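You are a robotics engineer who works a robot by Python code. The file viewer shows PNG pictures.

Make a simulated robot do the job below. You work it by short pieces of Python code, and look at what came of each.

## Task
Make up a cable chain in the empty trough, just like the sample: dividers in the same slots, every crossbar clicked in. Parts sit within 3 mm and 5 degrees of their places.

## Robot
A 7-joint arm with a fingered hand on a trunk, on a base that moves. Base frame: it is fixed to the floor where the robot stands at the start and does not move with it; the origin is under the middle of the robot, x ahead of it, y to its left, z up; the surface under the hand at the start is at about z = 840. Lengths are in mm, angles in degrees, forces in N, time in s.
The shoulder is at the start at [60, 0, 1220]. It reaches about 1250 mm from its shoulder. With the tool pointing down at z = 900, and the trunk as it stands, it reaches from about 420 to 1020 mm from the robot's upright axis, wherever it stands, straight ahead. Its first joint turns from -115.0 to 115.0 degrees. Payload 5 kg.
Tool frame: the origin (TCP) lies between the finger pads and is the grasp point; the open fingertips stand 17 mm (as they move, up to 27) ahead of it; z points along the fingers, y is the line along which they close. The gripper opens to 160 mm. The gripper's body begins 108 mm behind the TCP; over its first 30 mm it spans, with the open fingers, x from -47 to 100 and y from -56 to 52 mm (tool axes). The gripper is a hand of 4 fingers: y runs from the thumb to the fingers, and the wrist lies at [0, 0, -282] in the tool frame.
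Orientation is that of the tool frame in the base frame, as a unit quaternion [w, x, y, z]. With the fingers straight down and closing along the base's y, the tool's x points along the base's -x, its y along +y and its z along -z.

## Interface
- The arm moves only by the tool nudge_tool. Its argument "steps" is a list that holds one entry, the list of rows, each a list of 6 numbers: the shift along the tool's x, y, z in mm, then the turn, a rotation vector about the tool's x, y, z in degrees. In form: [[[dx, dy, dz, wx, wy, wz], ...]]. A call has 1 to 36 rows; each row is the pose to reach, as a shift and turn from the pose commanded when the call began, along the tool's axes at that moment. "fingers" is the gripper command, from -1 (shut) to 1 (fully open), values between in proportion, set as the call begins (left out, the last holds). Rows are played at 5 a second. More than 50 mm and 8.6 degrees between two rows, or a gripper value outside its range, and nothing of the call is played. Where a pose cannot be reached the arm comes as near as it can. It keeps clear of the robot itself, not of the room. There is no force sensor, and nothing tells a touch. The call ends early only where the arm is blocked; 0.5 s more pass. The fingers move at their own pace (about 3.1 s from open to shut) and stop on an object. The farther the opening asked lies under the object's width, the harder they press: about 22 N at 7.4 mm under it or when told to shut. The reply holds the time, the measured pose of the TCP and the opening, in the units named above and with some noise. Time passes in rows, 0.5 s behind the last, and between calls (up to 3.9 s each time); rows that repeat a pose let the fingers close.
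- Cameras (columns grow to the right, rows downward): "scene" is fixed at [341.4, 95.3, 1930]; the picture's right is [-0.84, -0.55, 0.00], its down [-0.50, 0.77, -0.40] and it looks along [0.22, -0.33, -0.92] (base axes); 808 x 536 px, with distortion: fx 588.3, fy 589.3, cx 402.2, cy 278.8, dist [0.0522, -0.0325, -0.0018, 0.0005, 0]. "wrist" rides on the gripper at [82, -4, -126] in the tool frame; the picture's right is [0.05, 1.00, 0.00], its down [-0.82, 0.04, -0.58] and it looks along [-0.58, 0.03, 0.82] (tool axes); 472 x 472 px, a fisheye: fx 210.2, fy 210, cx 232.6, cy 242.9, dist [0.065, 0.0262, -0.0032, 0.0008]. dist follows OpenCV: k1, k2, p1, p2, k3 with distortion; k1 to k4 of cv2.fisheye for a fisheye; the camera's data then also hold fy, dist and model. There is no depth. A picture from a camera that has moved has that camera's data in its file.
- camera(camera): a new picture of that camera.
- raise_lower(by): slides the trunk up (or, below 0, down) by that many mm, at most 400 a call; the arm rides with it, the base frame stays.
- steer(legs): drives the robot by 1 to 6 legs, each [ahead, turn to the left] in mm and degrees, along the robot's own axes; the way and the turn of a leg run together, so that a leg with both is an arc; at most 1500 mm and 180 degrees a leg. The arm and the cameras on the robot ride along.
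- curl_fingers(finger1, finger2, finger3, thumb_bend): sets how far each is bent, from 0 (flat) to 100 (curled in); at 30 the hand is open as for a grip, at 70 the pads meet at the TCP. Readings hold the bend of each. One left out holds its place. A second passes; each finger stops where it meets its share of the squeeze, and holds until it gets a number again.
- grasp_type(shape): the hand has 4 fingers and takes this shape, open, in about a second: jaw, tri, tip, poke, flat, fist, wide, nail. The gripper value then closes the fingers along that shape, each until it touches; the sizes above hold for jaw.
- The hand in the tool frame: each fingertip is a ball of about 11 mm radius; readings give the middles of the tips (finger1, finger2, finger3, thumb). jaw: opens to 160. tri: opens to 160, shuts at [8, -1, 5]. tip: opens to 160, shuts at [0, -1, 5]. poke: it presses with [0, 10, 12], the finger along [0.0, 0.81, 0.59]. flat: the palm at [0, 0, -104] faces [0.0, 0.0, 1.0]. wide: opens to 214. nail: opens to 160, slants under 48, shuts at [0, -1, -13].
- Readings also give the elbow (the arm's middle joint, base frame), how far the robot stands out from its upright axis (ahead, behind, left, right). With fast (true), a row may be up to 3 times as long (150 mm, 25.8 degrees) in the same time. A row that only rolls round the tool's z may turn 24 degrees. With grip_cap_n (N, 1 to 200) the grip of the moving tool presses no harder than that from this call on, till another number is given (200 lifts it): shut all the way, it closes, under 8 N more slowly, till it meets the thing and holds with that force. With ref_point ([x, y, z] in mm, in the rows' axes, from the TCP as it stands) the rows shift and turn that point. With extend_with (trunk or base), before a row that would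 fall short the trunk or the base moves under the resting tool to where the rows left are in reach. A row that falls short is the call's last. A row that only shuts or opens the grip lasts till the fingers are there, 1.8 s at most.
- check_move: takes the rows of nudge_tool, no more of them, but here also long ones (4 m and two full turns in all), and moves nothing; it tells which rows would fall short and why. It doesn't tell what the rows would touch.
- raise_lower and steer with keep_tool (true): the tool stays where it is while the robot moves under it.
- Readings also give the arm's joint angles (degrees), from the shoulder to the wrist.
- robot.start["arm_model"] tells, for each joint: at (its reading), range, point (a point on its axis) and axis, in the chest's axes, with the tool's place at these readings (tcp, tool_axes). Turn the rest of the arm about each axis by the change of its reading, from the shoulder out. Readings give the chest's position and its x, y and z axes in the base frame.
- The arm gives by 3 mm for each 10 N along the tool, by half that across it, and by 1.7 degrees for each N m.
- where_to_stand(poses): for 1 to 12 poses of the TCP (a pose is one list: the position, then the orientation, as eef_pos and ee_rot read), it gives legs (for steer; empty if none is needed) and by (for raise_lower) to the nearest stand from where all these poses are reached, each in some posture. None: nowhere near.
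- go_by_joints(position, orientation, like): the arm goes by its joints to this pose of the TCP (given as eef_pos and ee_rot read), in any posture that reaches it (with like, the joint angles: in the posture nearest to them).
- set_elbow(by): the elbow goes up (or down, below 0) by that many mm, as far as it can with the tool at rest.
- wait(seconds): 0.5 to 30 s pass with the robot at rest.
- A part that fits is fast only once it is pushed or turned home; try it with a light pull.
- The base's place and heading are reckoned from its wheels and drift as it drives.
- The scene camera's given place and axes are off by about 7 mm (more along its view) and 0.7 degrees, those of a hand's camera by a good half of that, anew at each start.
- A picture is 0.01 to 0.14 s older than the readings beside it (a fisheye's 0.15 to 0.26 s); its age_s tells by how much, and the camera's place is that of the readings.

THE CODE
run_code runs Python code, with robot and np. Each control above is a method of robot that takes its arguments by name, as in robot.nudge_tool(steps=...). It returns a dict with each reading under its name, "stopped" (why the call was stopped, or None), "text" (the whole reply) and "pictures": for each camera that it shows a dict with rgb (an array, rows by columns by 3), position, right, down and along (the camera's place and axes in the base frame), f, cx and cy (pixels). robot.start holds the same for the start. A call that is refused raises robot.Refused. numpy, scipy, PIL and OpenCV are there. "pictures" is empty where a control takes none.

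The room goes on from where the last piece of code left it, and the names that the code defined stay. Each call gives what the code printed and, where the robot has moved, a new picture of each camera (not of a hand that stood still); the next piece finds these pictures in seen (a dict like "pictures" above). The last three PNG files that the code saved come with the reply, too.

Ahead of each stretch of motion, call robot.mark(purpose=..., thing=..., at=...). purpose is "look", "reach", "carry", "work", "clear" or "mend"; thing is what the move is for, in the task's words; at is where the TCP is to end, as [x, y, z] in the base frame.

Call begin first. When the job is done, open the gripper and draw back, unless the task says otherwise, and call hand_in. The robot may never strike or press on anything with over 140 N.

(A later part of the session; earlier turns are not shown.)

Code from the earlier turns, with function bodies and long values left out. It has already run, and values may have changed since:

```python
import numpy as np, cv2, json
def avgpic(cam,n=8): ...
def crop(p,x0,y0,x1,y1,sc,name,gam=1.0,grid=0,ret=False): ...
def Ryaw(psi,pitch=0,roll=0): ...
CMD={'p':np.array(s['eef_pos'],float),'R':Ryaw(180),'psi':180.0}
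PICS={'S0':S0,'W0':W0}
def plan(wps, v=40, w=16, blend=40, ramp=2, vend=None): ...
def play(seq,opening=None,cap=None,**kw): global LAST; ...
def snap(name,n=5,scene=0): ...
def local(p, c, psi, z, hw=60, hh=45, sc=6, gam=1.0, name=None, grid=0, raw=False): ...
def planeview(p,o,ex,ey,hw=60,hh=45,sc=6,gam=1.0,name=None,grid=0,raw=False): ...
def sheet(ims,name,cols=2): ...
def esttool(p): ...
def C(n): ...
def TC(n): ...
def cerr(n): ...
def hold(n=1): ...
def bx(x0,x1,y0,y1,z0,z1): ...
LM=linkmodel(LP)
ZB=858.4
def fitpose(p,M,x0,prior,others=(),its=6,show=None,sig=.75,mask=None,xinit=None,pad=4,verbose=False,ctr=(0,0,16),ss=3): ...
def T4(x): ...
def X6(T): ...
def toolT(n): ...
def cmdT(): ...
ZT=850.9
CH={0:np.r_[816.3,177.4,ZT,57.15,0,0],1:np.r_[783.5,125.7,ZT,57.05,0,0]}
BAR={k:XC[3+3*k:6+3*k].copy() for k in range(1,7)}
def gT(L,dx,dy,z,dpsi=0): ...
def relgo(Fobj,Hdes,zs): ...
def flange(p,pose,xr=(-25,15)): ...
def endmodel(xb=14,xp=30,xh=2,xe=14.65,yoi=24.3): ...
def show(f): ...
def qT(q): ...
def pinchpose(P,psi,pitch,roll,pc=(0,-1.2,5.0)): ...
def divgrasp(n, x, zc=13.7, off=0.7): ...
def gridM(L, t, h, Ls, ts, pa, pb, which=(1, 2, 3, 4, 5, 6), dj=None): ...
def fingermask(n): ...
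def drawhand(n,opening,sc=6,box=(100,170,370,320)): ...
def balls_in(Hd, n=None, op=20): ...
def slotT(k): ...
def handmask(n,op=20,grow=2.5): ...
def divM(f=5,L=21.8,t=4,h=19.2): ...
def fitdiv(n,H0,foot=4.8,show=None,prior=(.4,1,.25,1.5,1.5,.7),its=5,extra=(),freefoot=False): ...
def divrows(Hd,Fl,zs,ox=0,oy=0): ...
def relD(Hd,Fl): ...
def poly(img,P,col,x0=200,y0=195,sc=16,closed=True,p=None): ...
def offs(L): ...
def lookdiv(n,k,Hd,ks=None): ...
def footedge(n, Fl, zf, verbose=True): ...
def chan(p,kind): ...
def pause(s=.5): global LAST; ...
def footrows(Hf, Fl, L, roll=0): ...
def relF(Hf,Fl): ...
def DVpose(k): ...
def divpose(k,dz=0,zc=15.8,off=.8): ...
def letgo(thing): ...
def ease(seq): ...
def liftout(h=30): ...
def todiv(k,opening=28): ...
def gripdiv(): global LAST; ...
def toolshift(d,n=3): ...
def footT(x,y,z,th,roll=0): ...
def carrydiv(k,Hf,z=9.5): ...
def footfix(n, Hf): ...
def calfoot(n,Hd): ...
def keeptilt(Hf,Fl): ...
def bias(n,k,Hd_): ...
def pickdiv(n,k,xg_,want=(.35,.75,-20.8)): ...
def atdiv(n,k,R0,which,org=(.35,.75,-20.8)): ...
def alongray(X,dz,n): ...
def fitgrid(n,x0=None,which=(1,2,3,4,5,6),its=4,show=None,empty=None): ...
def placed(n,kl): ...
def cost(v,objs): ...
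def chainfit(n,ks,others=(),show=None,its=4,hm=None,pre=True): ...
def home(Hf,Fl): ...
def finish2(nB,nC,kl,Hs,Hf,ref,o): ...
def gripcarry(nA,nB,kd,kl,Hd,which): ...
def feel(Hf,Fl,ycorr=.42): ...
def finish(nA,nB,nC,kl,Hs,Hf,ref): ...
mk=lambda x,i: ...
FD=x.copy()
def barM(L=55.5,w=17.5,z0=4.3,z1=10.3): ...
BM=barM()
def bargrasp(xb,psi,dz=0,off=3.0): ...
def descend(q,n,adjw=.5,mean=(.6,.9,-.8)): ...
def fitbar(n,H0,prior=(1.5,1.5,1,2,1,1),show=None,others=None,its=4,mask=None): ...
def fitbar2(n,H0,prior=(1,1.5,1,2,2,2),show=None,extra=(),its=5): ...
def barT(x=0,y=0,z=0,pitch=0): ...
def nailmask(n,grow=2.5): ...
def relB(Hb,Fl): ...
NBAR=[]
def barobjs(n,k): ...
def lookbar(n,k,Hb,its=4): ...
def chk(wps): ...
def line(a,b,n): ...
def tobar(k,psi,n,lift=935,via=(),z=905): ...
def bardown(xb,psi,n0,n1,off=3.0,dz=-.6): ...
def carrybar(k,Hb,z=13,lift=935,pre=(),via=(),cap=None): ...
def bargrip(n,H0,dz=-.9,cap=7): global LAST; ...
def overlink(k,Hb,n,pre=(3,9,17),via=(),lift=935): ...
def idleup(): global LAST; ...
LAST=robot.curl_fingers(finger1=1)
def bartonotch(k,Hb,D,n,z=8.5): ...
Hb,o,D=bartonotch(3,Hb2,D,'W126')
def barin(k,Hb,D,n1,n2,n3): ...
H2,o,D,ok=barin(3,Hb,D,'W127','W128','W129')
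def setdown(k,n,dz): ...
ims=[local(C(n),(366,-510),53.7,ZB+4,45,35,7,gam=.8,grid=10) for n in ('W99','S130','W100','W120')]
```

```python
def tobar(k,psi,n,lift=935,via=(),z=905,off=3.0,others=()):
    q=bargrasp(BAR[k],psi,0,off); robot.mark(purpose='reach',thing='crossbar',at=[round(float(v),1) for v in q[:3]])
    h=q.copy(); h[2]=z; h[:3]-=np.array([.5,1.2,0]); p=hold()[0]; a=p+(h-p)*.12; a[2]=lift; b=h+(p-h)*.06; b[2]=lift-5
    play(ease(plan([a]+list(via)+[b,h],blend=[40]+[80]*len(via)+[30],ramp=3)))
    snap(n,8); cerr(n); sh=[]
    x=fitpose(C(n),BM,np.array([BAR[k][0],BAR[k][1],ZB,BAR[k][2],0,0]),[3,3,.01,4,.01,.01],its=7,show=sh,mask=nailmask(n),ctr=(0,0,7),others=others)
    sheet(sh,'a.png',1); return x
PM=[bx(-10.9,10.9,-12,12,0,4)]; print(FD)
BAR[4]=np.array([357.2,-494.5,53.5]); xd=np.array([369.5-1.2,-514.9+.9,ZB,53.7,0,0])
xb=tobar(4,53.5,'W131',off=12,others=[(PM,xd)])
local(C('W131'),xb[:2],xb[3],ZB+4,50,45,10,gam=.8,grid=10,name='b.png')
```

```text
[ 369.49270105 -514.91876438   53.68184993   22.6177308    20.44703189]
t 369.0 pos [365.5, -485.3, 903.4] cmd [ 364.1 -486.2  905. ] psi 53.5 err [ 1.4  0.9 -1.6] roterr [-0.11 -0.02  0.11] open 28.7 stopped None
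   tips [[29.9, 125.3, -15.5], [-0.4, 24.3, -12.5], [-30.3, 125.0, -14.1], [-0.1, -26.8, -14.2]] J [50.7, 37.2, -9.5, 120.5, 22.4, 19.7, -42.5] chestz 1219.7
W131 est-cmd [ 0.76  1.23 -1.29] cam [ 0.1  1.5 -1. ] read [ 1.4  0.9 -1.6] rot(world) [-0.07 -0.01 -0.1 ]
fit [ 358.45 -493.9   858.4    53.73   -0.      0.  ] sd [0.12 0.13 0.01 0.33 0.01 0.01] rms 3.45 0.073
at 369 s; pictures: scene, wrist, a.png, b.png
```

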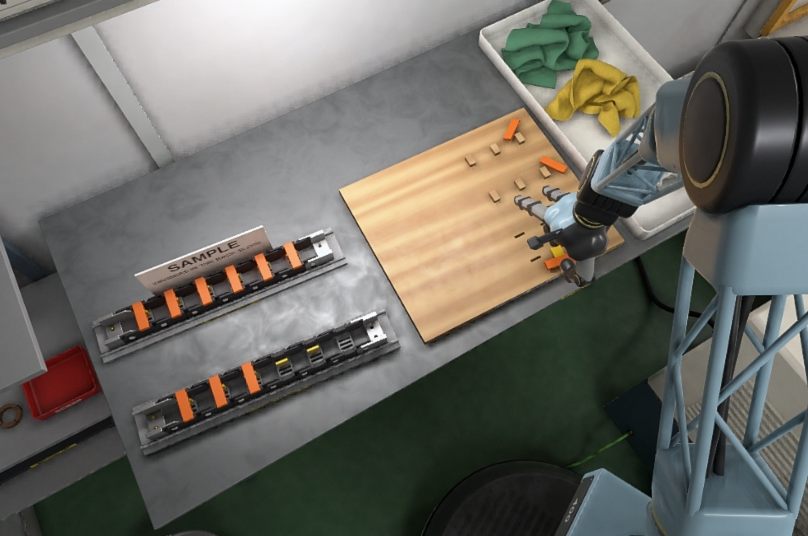

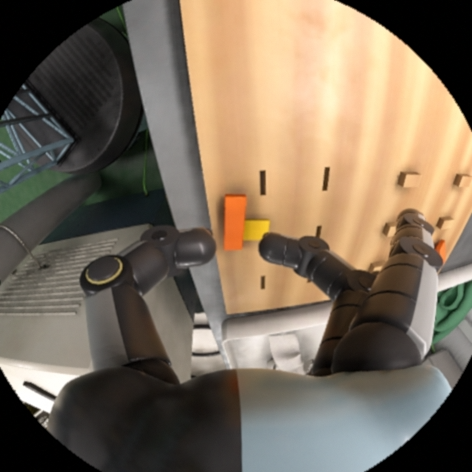

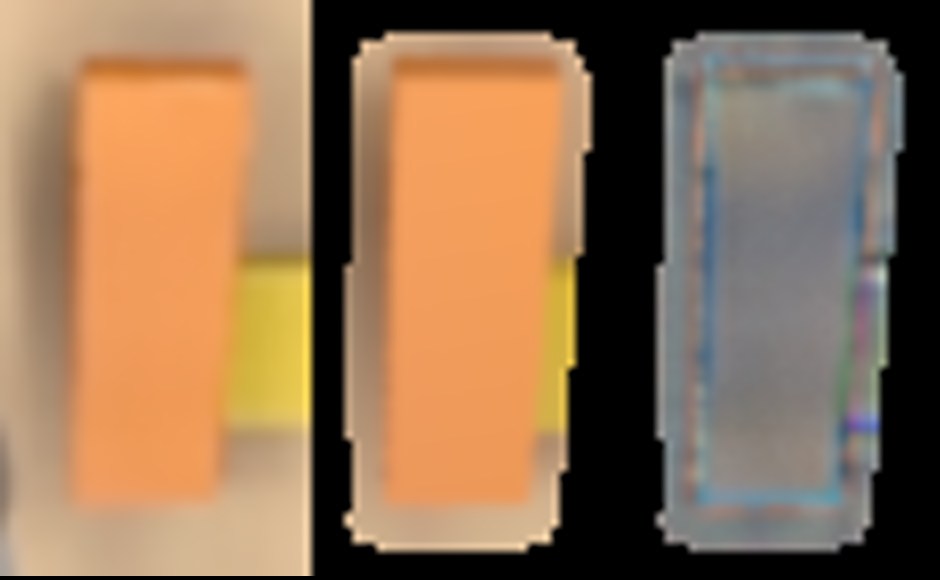

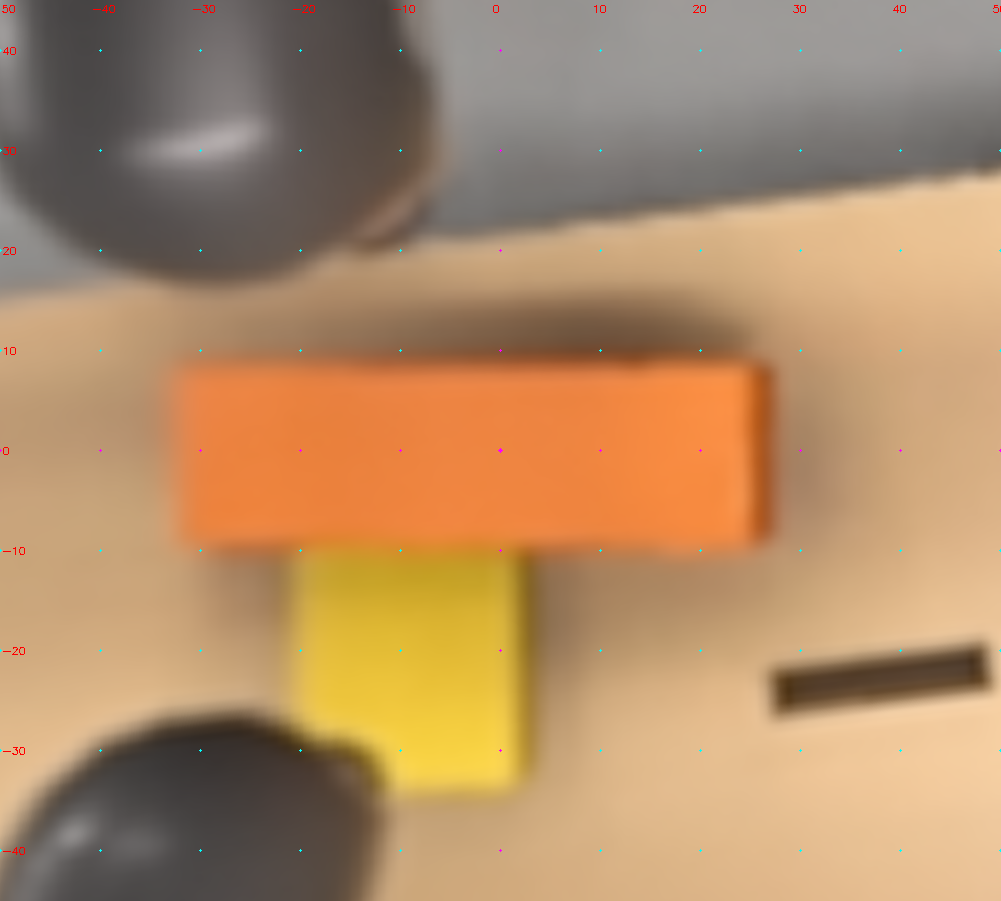

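```python
ims=[]
for n in ('W131','W110','W111','W112','W122','W101'):
    ims.append(planeview(TC(n),np.array([0,0,0.]),np.array([0,-1.,0]),np.array([1.,0,0]),32,16,20,gam=.6,grid=5))
sheet(ims[:2],'a.png',1); sheet(ims[2:4],'b.png',1); print(TC('W131')['position'])
for n in ('W131','W110','W111','W112'): print(PICS[n]['read']['fingertips'])
```

```text
[ 83.97943319   6.67014134 127.79749488]
[[29.9, 125.3, -15.5], [-0.4, 24.3, -12.5], [-30.3, 125.0, -14.1], [-0.1, -26.8, -14.2]]
[[30.1, 123.8, -15.5], [-0.5, 25.7, -11.9], [-29.8, 119.1, -9.8], [-0.2, -27.0, -14.5]]
[[30.1, 123.8, -15.5], [-0.5, 25.7, -11.9], [-29.8, 119.1, -9.8], [-0.2, -27.0, -14.5]]
[[29.6, 114.1, -5.6], [1.1, 14.9, -11.7], [-30.1, 107.6, -1.0], [0.2, -21.5, -13.7]]
at 369 s; pictures: a.png, b.png
```

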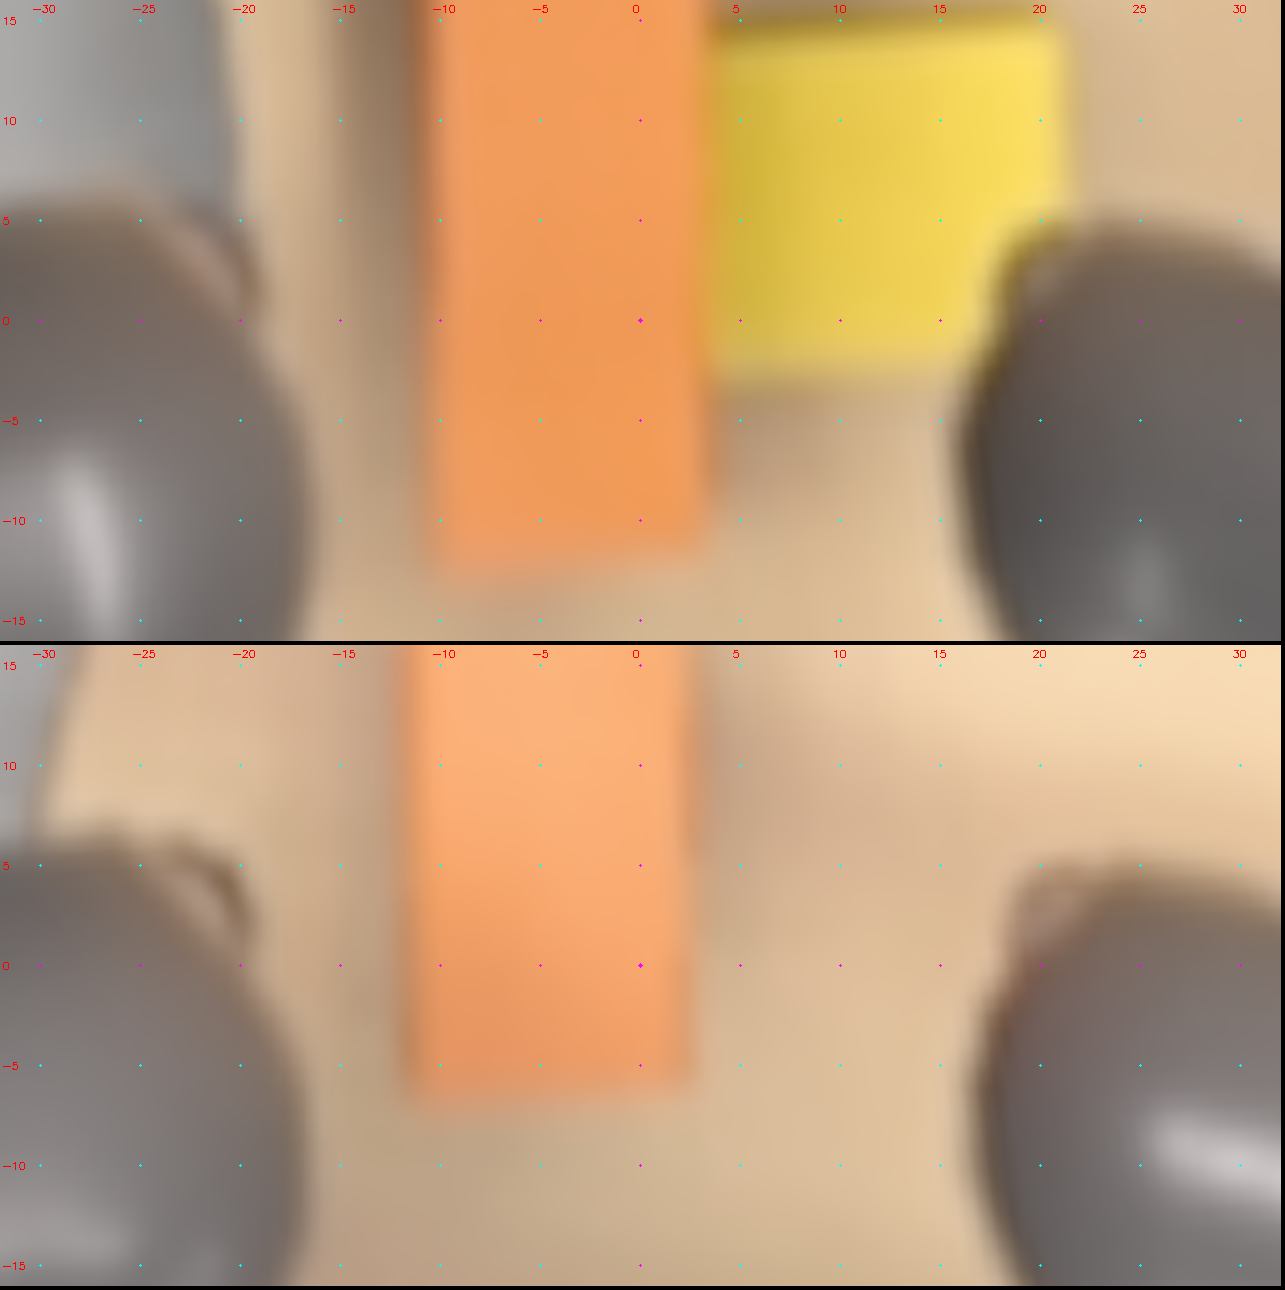

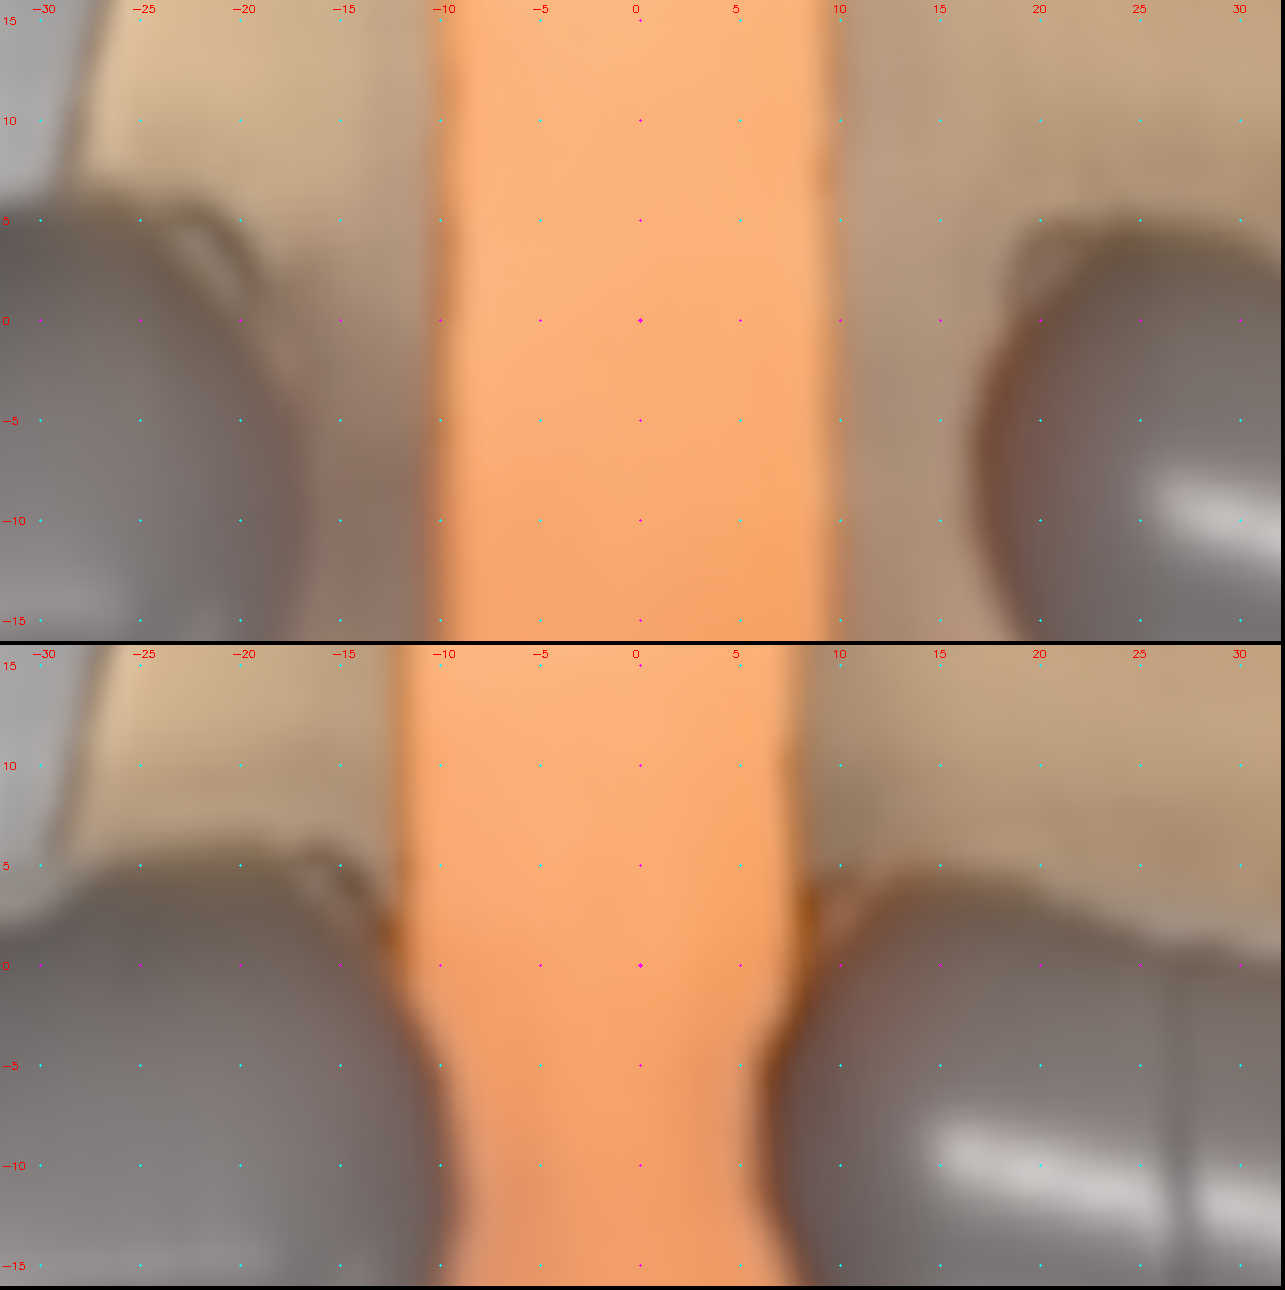

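```python
psi=xb[3]; n='W131'
e=esttool(PICS[n])[0]-CMD['p']; adj=.5*e+.5*np.array([.6,.9,-.8])
def bq(off,dz):
    q=bargrasp(xb,psi,dz,off); q[:3]+=1.0*Ryaw(psi)[:,1]-adj; return q
robot.mark(purpose='reach',thing='crossbar',at=[round(float(v),1) for v in bq(4,-.6)[:3]])
seq=plan([bq(12,16),bq(12,2)],v=14,blend=8,ramp=1)+[bq(11.7,.2),bq(10,-.1),bq(8,-.1),bq(6,-.1),bq(4.5,-.2),bq(4,-.5),bq(4,-.5),bq(4,-.5)]
play(seq); n1='W132'; snap(n1,8); cerr(n1); sh=[]
H0=X6(np.linalg.inv(toolT(n1))@T4(xb)); print(H0.round(2)); H=fitbar2(n1,H0,show=sh,prior=(1.5,1.5,.7,2,.3,.3)); crop(C(n1),180,180,310,300,9,'a.png',gam=.7)
```

```text
t 371.6 pos [361.4, -491.9, 857.6] cmd [ 361.2 -492.5  859.4] psi 53.7 err [ 0.2  0.6 -1.8] roterr [-0.11 -0.03  0.19] open 28.7 stopped None
   tips [[29.9, 125.3, -15.5], [-0.4, 24.3, -12.5], [-30.3, 125.0, -14.1], [-0.1, -26.8, -14.2]] J [53.9, 42.3, -6.5, 119.2, 23.2, 15.7, -44.2] chestz 1219.7
W132 est-cmd [ 1.03  1.33 -1.17] cam [ 1.9  2.  -0.6] read [ 0.2  0.6 -1.8] rot(world) [-0.13 -0.05 -0.29]
[-4.43  1.4   0.31  0.29 -0.09  4.62]
W132 bar [-4.22  1.18 -0.47  0.23 -0.13  4.71] [0.25 0.07 0.38 0.18 0.25 0.28] balls [-24.3  12.5  26.8  14.2] [5.01]
at 372 s; pictures: scene, wrist, a.png
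```

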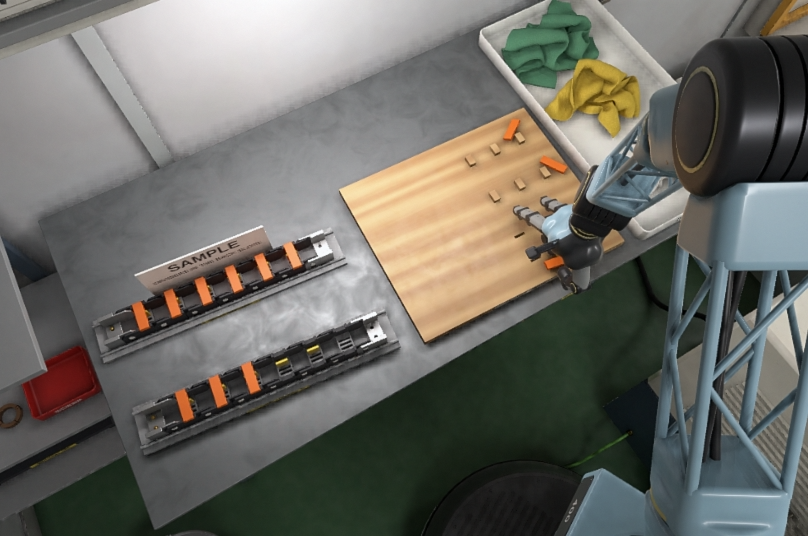

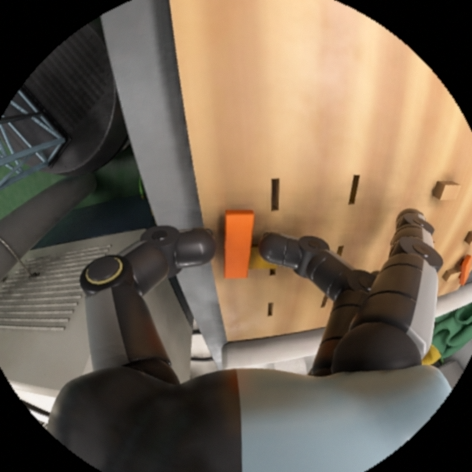

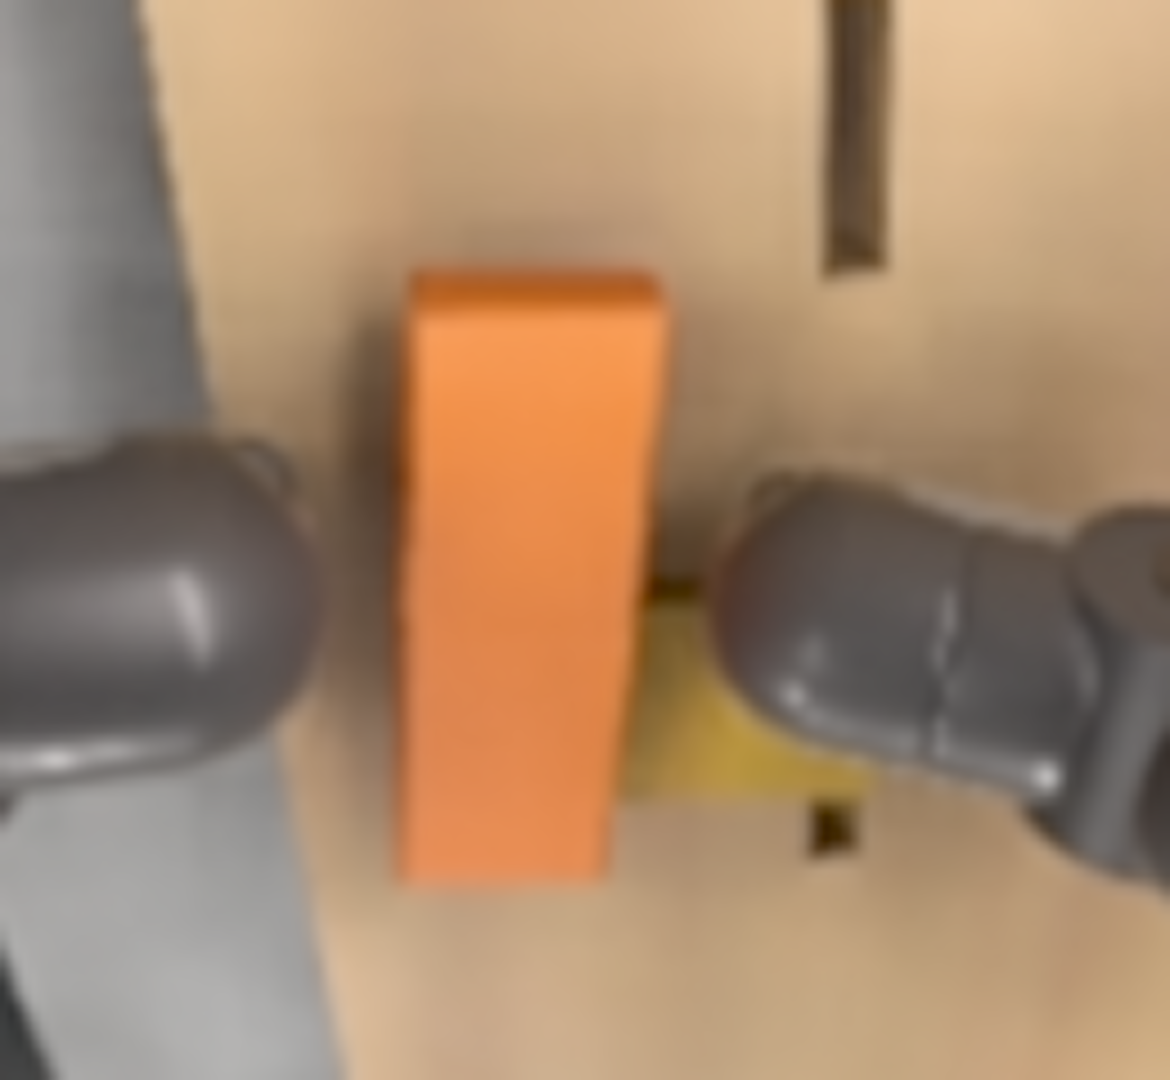

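```python
def bargrip(n,H0,dz=-.7,cap=7,dx=0):
    global LAST
    q=hold()[0]; u=cmdT()[:3,0]
    play([q+np.r_[u*dx+[0,0,dz*f],0,0,0] for f in (.6,.85,1)],opening=0,cap=cap); print(LAST['bend'])
    if LAST['opening']>14: pause(.5); print(LAST['bend'])
    LAST=robot.curl_fingers(finger1=0,finger3=0); print(LAST['bend'],LAST['fingertips'])
    snap(n,8); sh=[]; H=fitbar2(n,H0,show=sh,prior=(1.5,2,1,2,2,2)); crop(C(n),180,180,310,300,8,'a.png',gam=.7); return H
Hb=bargrip('W133',np.array([-4.8,3.3,0,0,-.1,5.8]),dx=.6)
```

```text
t 373.5 pos [361.6, -492.3, 857.8] cmd [ 361.6 -492.   858.7] psi 53.7 err [ 0.  -0.3 -0.9] roterr [-0.11 -0.03  0.19] open 12.4 stopped None
   tips [[30.0, 106.7, -1.6], [0.0, 15.1, -12.9], [-30.4, 104.8, -0.8], [-0.3, -20.7, -14.2]] J [53.9, 42.3, -6.5, 119.1, 23.2, 15.7, -44.2] chestz 1219.7
[18.0, 73.0, 19.0, 56.0]
[10.0, 73.0, 10.0, 56.0] [[29.9, 112.7, -4.6], [0.0, 15.1, -12.9], [-29.4, 114.6, -6.4], [-0.3, -20.7, -14.2]]
W133 bar [-4.53  3.41 -0.1  -0.04 -0.82  6.16] [0.31 0.17 0.37 0.28 0.52 0.95] balls [-14.5  13.7  19.5  14.6] [9.74]
at 375 s; pictures: scene, wrist, a.png
```

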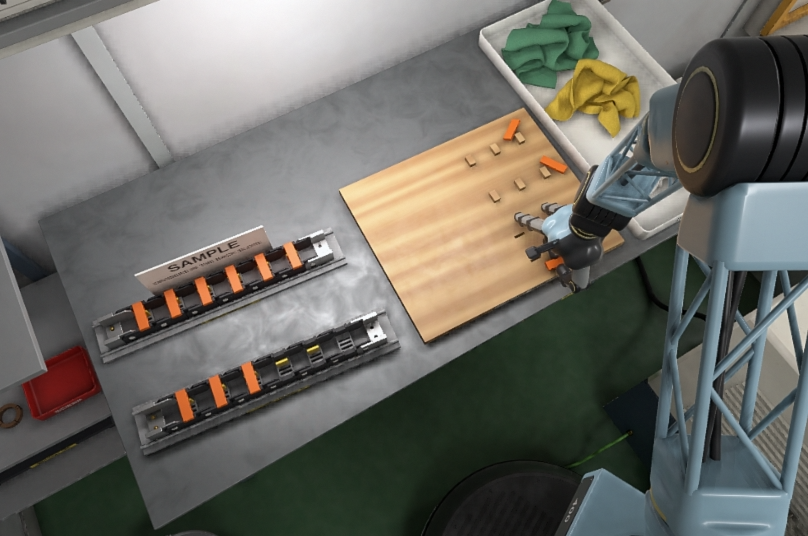

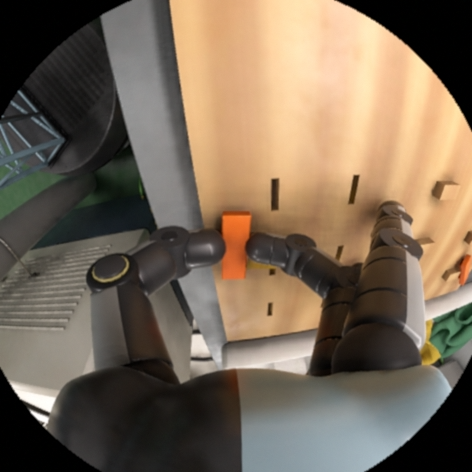

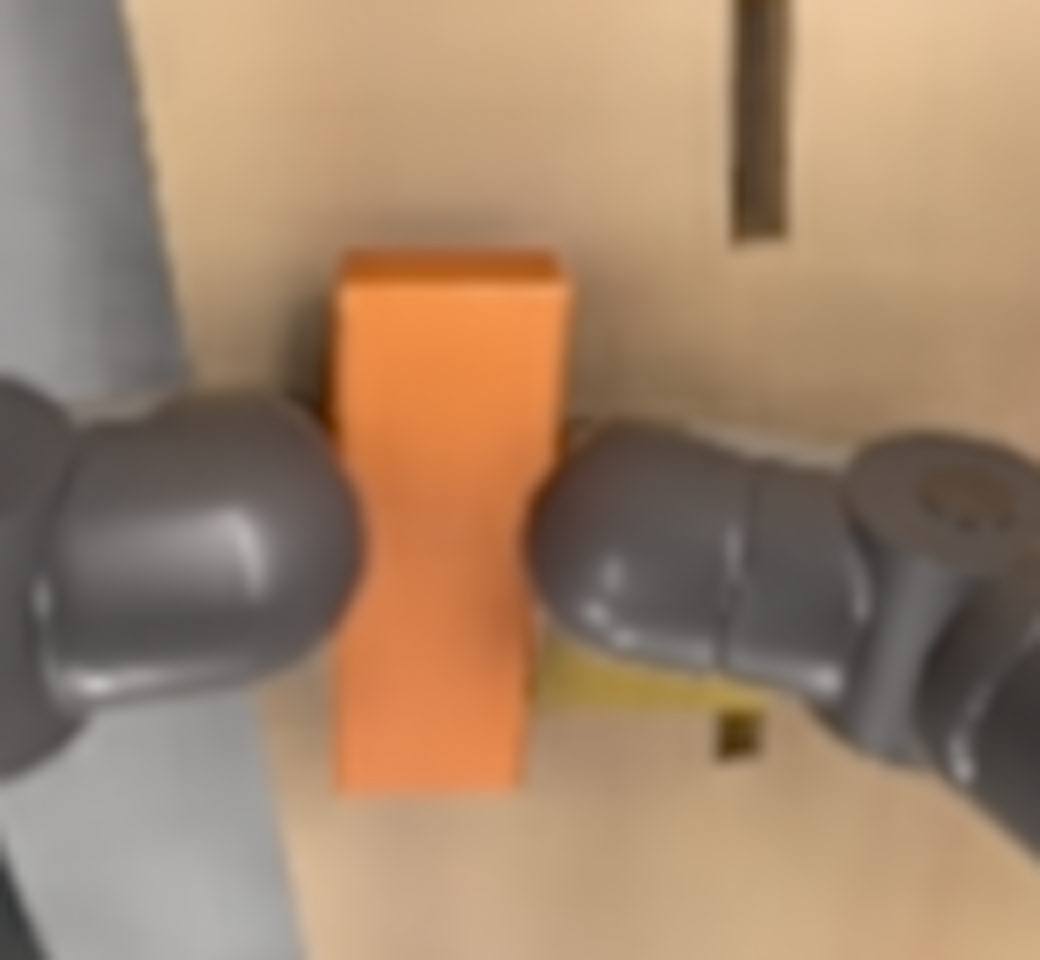

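```python
def overlink(k,Hb,n,pre=(3,9,17),via=(),lift=935,z=18):
    carrybar(k,Hb,z=z,pre=pre,cap=200,via=via,lift=lift); print(LAST['bend'])
    if max(LAST['bend'][0],LAST['bend'][2])>3: idleup()
    if max(LAST['bend'][0],LAST['bend'][2])>3: idleup()
    snap(n,8); cerr(n); sh=[]
    o=chainfit(n,(k,),others=[(BM,Hb)]+barobjs(n,k),hm=nailmask(n),show=sh)
    Hb=fitbar2(n,Hb,extra=[(LM,o[k])],show=sh); D=relB(Hb,o[k]); sheet(sh,'a.png',1); return Hb,o,D
Hb,o,D=overlink(4,Hb,'W134')
PICS['S134']=avgpic('scene',12); local(C('S134'),(366,-515),53.7,ZB+4,45,35,9,gam=.8,grid=10,name='b.png')
```

```text
t 379.8 pos [681.9, -18.7, 891.6] cmd [681.4 -21.1 892.5] psi 146.9 err [ 0.5  2.4 -0.9] roterr [-0.37 -0.21  0.01] open 123.3 stopped None
   tips [[30.1, 113.6, -6.1], [0.0, 15.1, -12.9], [-30.0, 125.3, -15.4], [0.5, -20.9, -15.0]] J [11.4, 41.7, 8.8, 112.3, -0.6, 23.1, -61.3] chestz 1221.3
[9.0, 73.0, 1.0, 56.0]
380.7 {'finger1': 0} [5.0, 73.0, 0.0, 56.0] [[30.0, 120.1, -10.1], [0.0, 15.1, -12.9], [-29.4, 123.9, -16.1], [0.5, -20.9, -15.0]]
381.6 {'finger1': 0} [4.0, 73.0, 0.0, 56.0] [[30.4, 121.5, -10.9], [0.0, 15.1, -12.9], [-30.2, 125.8, -15.4], [0.5, -20.9, -15.0]]
W134 est-cmd [ 0.45  2.39 -0.54] cam [ 0.5  2.7 -0.3] read [ 0.4  2.1 -0.8] rot(world) [ 0.14 -0.41 -0.06]
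W134 common shift [-0.46  0.7   0.49] [8.71]
fit [ -4.23   9.01 -39.3  -90.03   6.54   0.24] sd [0.17 0.12 0.34 0.14 0.18 0.16] rms 6.21 0.147
   link 4 rel. to common [-0.08  0.83  0.56 -0.14  0.05 -0.02]
W134 bar [-5.11  3.8  -0.34  0.51 -1.22  8.32] [0.24 0.14 0.32 0.17 0.3  0.85] balls [-14.5  12.9  19.5  14.9] [7.8]
bar rel. to its seat (along chain, across, up, yaw, pitch, roll) [ 0.74 -0.7  16.76  0.67 -0.91  1.78]
at 382 s; pictures: scene, wrist, a.png, b.png
```

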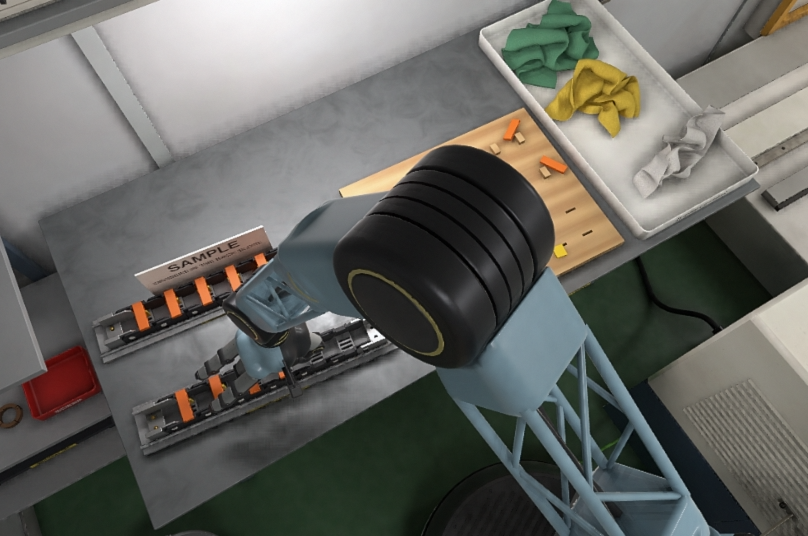

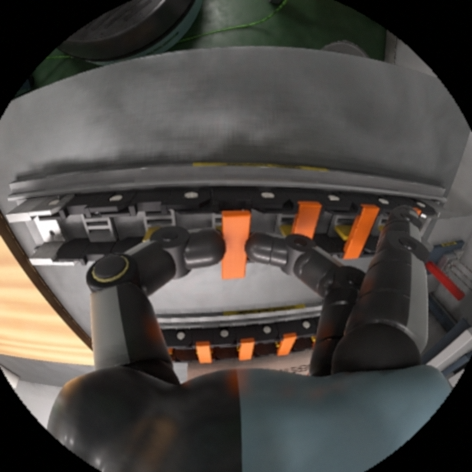

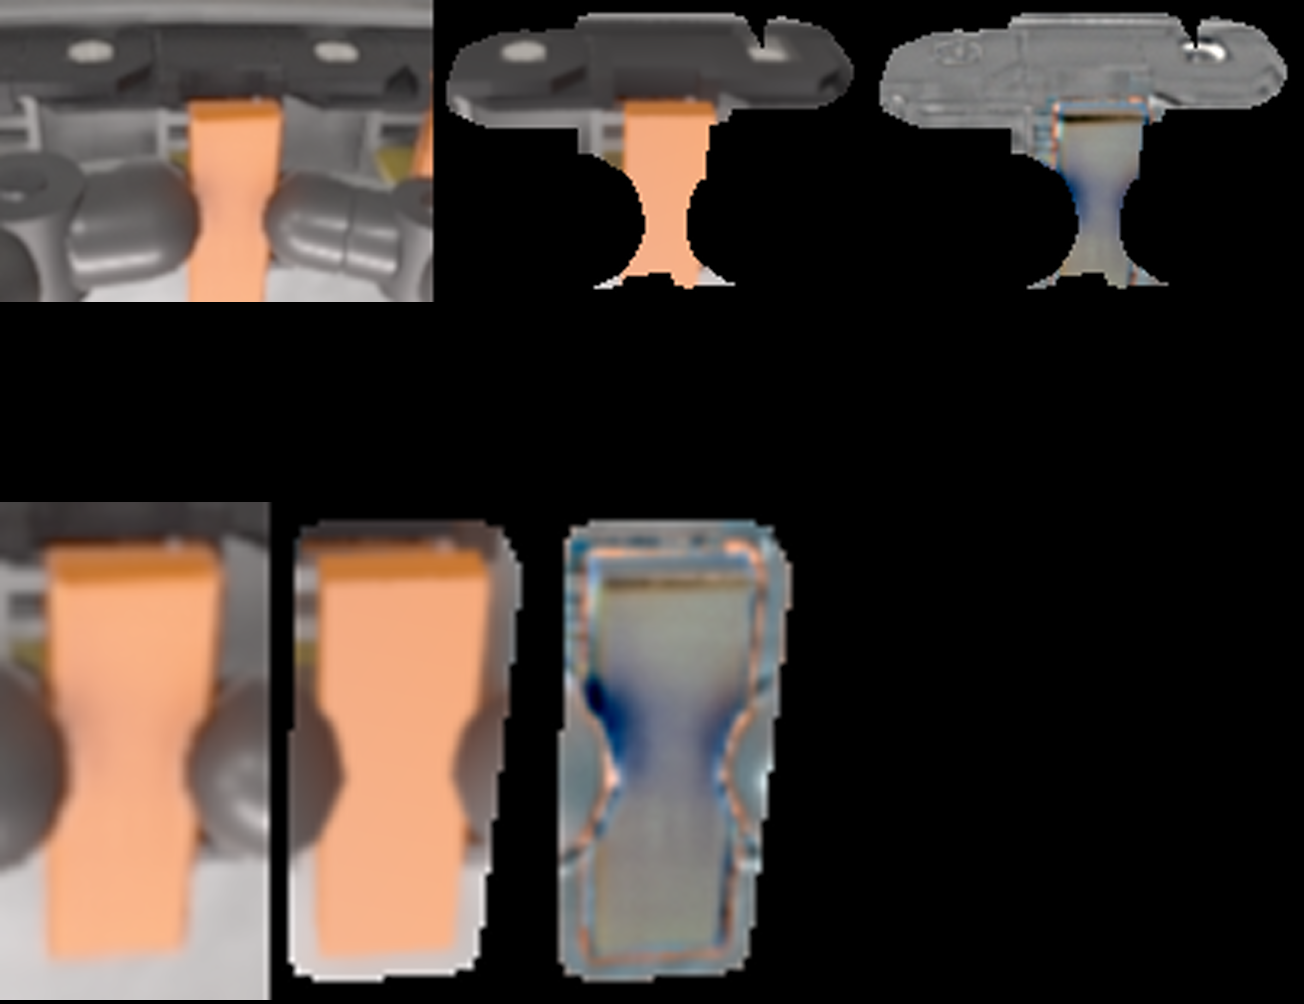

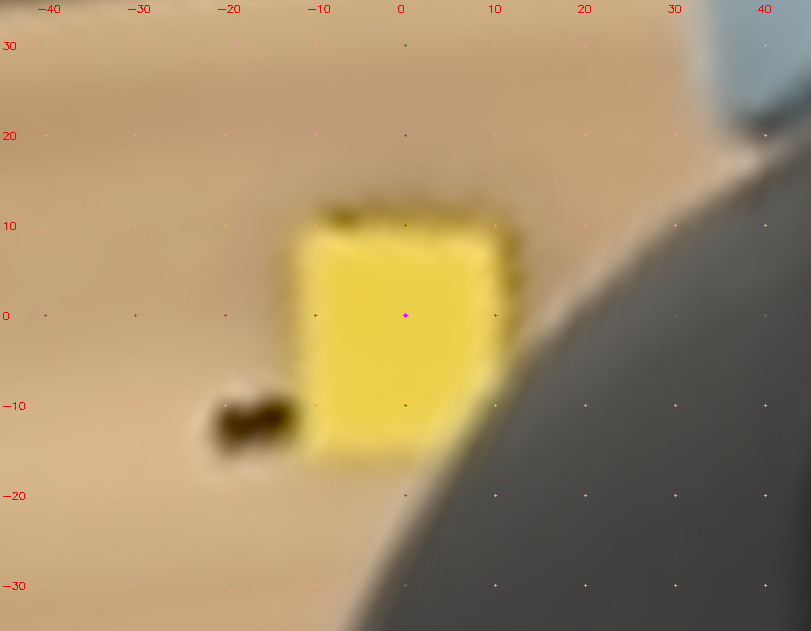

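```python
def bartonotch(k,Hb,D,n,z=8.5):
    dz=z-D[2]; a,c=-D[0],-D[1]-.3; y=-np.clip(D[3]-.3,-1.5,1.5)
    play(offs([(a*.5,c*.5,dz*.3,y*.5),(a*.95,c*.95,dz*.7,y),(a,c,dz*.95,y),(a,c,dz,y),(a,c,dz,y),(a,c,dz,y)])); print(LAST['bend'])
    return lookbar(n,k,Hb)
Hb,o,D=bartonotch(4,Hb,D,'W135')
```

```text
t 382.9 pos [681.1, -20.0, 885.5] cmd [680.6 -21.5 884.2] psi 146.5 err [0.5 1.5 1.3] roterr [-0.26 -0.23  0.11] open 129.5 stopped None
   tips [[30.4, 121.5, -10.9], [0.0, 15.1, -12.9], [-30.2, 125.8, -15.4], [0.0, -19.6, -15.0]] J [11.3, 42.5, 8.6, 112.3, -0.5, 22.3, -60.9] chestz 1221.3
[4.0, 73.0, 0.0, 56.0]
W135 est-cmd [0.82 1.64 0.52] cam [ 1.2  1.8 -0.3] read [0.5 1.5 1.3] rot(world) [ 0.05 -0.33 -0.23]
W135 common shift [-0.91  1.05  1.  ] [8.29]
fit [ -4.57   7.17 -31.92 -89.48   6.4    0.52] sd [0.17 0.1  0.26 0.14 0.18 0.15] rms 5.37 0.131
   link 4 rel. to common [ 0.06  0.7   0.43 -0.14  0.02  0.22]
W135 bar [-4.7   3.74  0.02  0.6  -1.2   8.05] [0.21 0.12 0.28 0.14 0.31 0.74] balls [-14.4  13.   19.4  14.6] [8.23]
bar rel. to its seat (along chain, across, up, yaw, pitch, roll) [-0.16  0.14  9.57  0.22 -0.66  1.65]
at 383 s; pictures: scene, wrist, a.png
```

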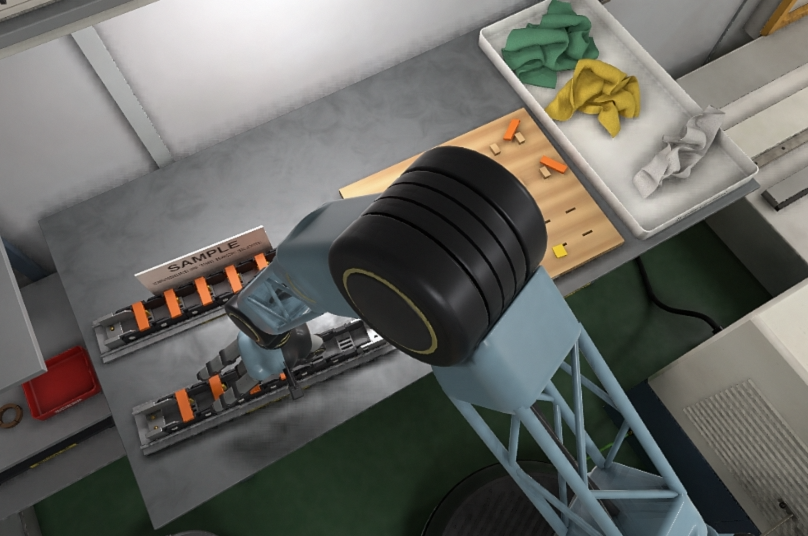

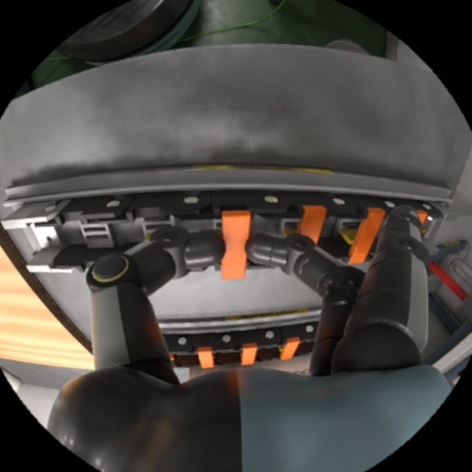

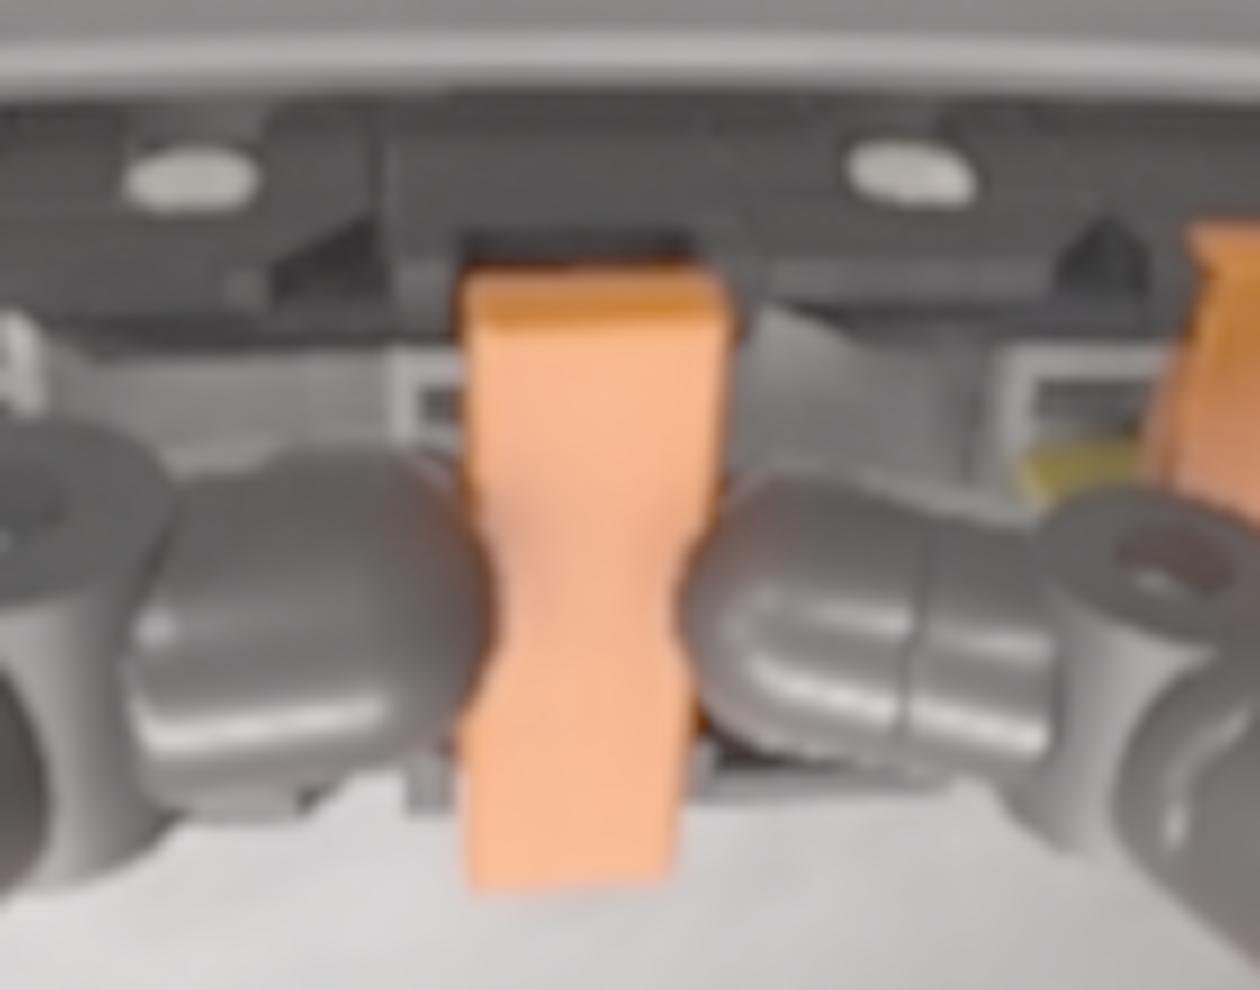

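```python
D[2]=10.3
H2,o,D,ok=barin(4,Hb,D,'W136','W137','W138')
```

```text
t 384.4 pos [681.8, -21.6, 873.8] cmd [681.1 -21.7 871.9] psi 146.5 err [0.7 0.1 1.9] roterr [-0.4  -0.31  0.1 ] open 129.8 stopped None
   tips [[30.4, 121.5, -10.9], [0.0, 15.1, -12.9], [-30.2, 125.8, -15.4], [-0.1, -21.3, -15.3]] J [11.2, 43.6, 8.5, 112.0, -0.7, 21.4, -60.9] chestz 1221.4
W136 est-cmd [0.82 1.21 2.29] cam [0.9 2.3 2.7] read [0.7 0.1 1.9] rot(world) [ 0.13 -0.5  -0.2 ]
W136 common shift [-1.76  1.66  0.3 ] [9.05]
fit [ -4.34   6.07 -21.84 -89.6    6.38   0.73] sd [0.14 0.09 0.15 0.11 0.15 0.14] rms 5.79 0.138
   link 4 rel. to common [ 0.33  1.    0.8  -0.22 -0.16  0.33]
W136 bar [-5.32  3.78  0.94  0.68 -0.84  7.81] [0.2  0.12 0.22 0.13 0.33 0.72] balls [-14.3  13.5  19.6  15.9] [6.79]
bar rel. to its seat (along chain, across, up, yaw, pitch, roll) [-0.26 -0.71  0.36  0.36 -0.07  1.44]
t 385.5 pos [681.2, -20.9, 872.1] cmd [681.1 -21.7 866.9] psi 146.5 err [0.1 0.8 5.2] roterr [-0.29 -0.34  0.1 ] open 129.6 stopped None
   tips [[30.4, 121.5, -10.9], [0.4, 15.2, -13.7], [-30.2, 125.8, -15.4], [-0.2, -19.7, -16.4]] J [11.2, 43.8, 8.4, 112.0, -0.8, 21.1, -60.8] chestz 1219.3
W137 est-cmd [0.74 1.51 4.75] cam [1.4 2.2 4.3] read [0.1 0.8 5.2] rot(world) [ 0.07 -0.49 -0.19]
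W137 common shift [-1.53  1.22 -0.1 ] [9.2]
fit [ -4.27   5.48 -19.7  -89.37   6.18   0.78] sd [0.15 0.09 0.17 0.11 0.15 0.14] rms 6.33 0.138
   link 4 rel. to common [ 0.38  1.08  0.8   0.01 -0.3   0.34]
W137 bar [-5.81  3.24  2.3   0.81 -0.72  7.22] [0.2  0.11 0.23 0.14 0.32 0.7 ] balls [-14.9  15.1  19.3  17. ] [5.5]
bar rel. to its seat (along chain, across, up, yaw, pitch, roll) [-0.15 -1.26 -0.42  0.25  0.09  1.04]
t 387.0 pos [681.9, -20.2, 880.0] cmd [681.1 -21.7 880.7] psi 146.5 err [ 0.8  1.5 -0.7] roterr [-0.37 -0.2   0.11] open 129.9 stopped None
   tips [[30.4, 121.5, -10.9], [0.0, 14.4, -11.8], [-30.2, 125.8, -15.4], [0.7, -20.4, -15.2]] J [11.3, 43.0, 8.6, 112.1, -0.8, 22.0, -60.8] chestz 1220.1
W138 est-cmd [ 1.39  2.18 -1.3 ] cam [ 2.   2.8 -1.9] read [ 0.8  1.5 -0.7] rot(world) [ 0.12 -0.34 -0.19]
W138 common shift [-2.31  0.04  2.18] [10.41]
fit [ -4.85   6.46 -23.95 -89.31   6.71   0.64] sd [0.16 0.1  0.19 0.12 0.15 0.14] rms 6.25 0.164
   link 4 rel. to common [-0.14  1.14  1.82  0.08  0.27  0.35]
W138 bar [-5.52  3.86 -0.77  0.52 -0.83  7.32] [0.25 0.11 0.3  0.12 0.31 0.72] balls [-14.2  13.2  19.7  15.2] [7.61]
bar rel. to its seat (along chain, across, up, yaw, pitch, roll) [-0.13 -0.44  0.77 -0.07 -0.21  0.61]
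link height 3.9916375655197953 pressed 0.5783211869021443
at 387 s; pictures: scene, wrist, a.png
```

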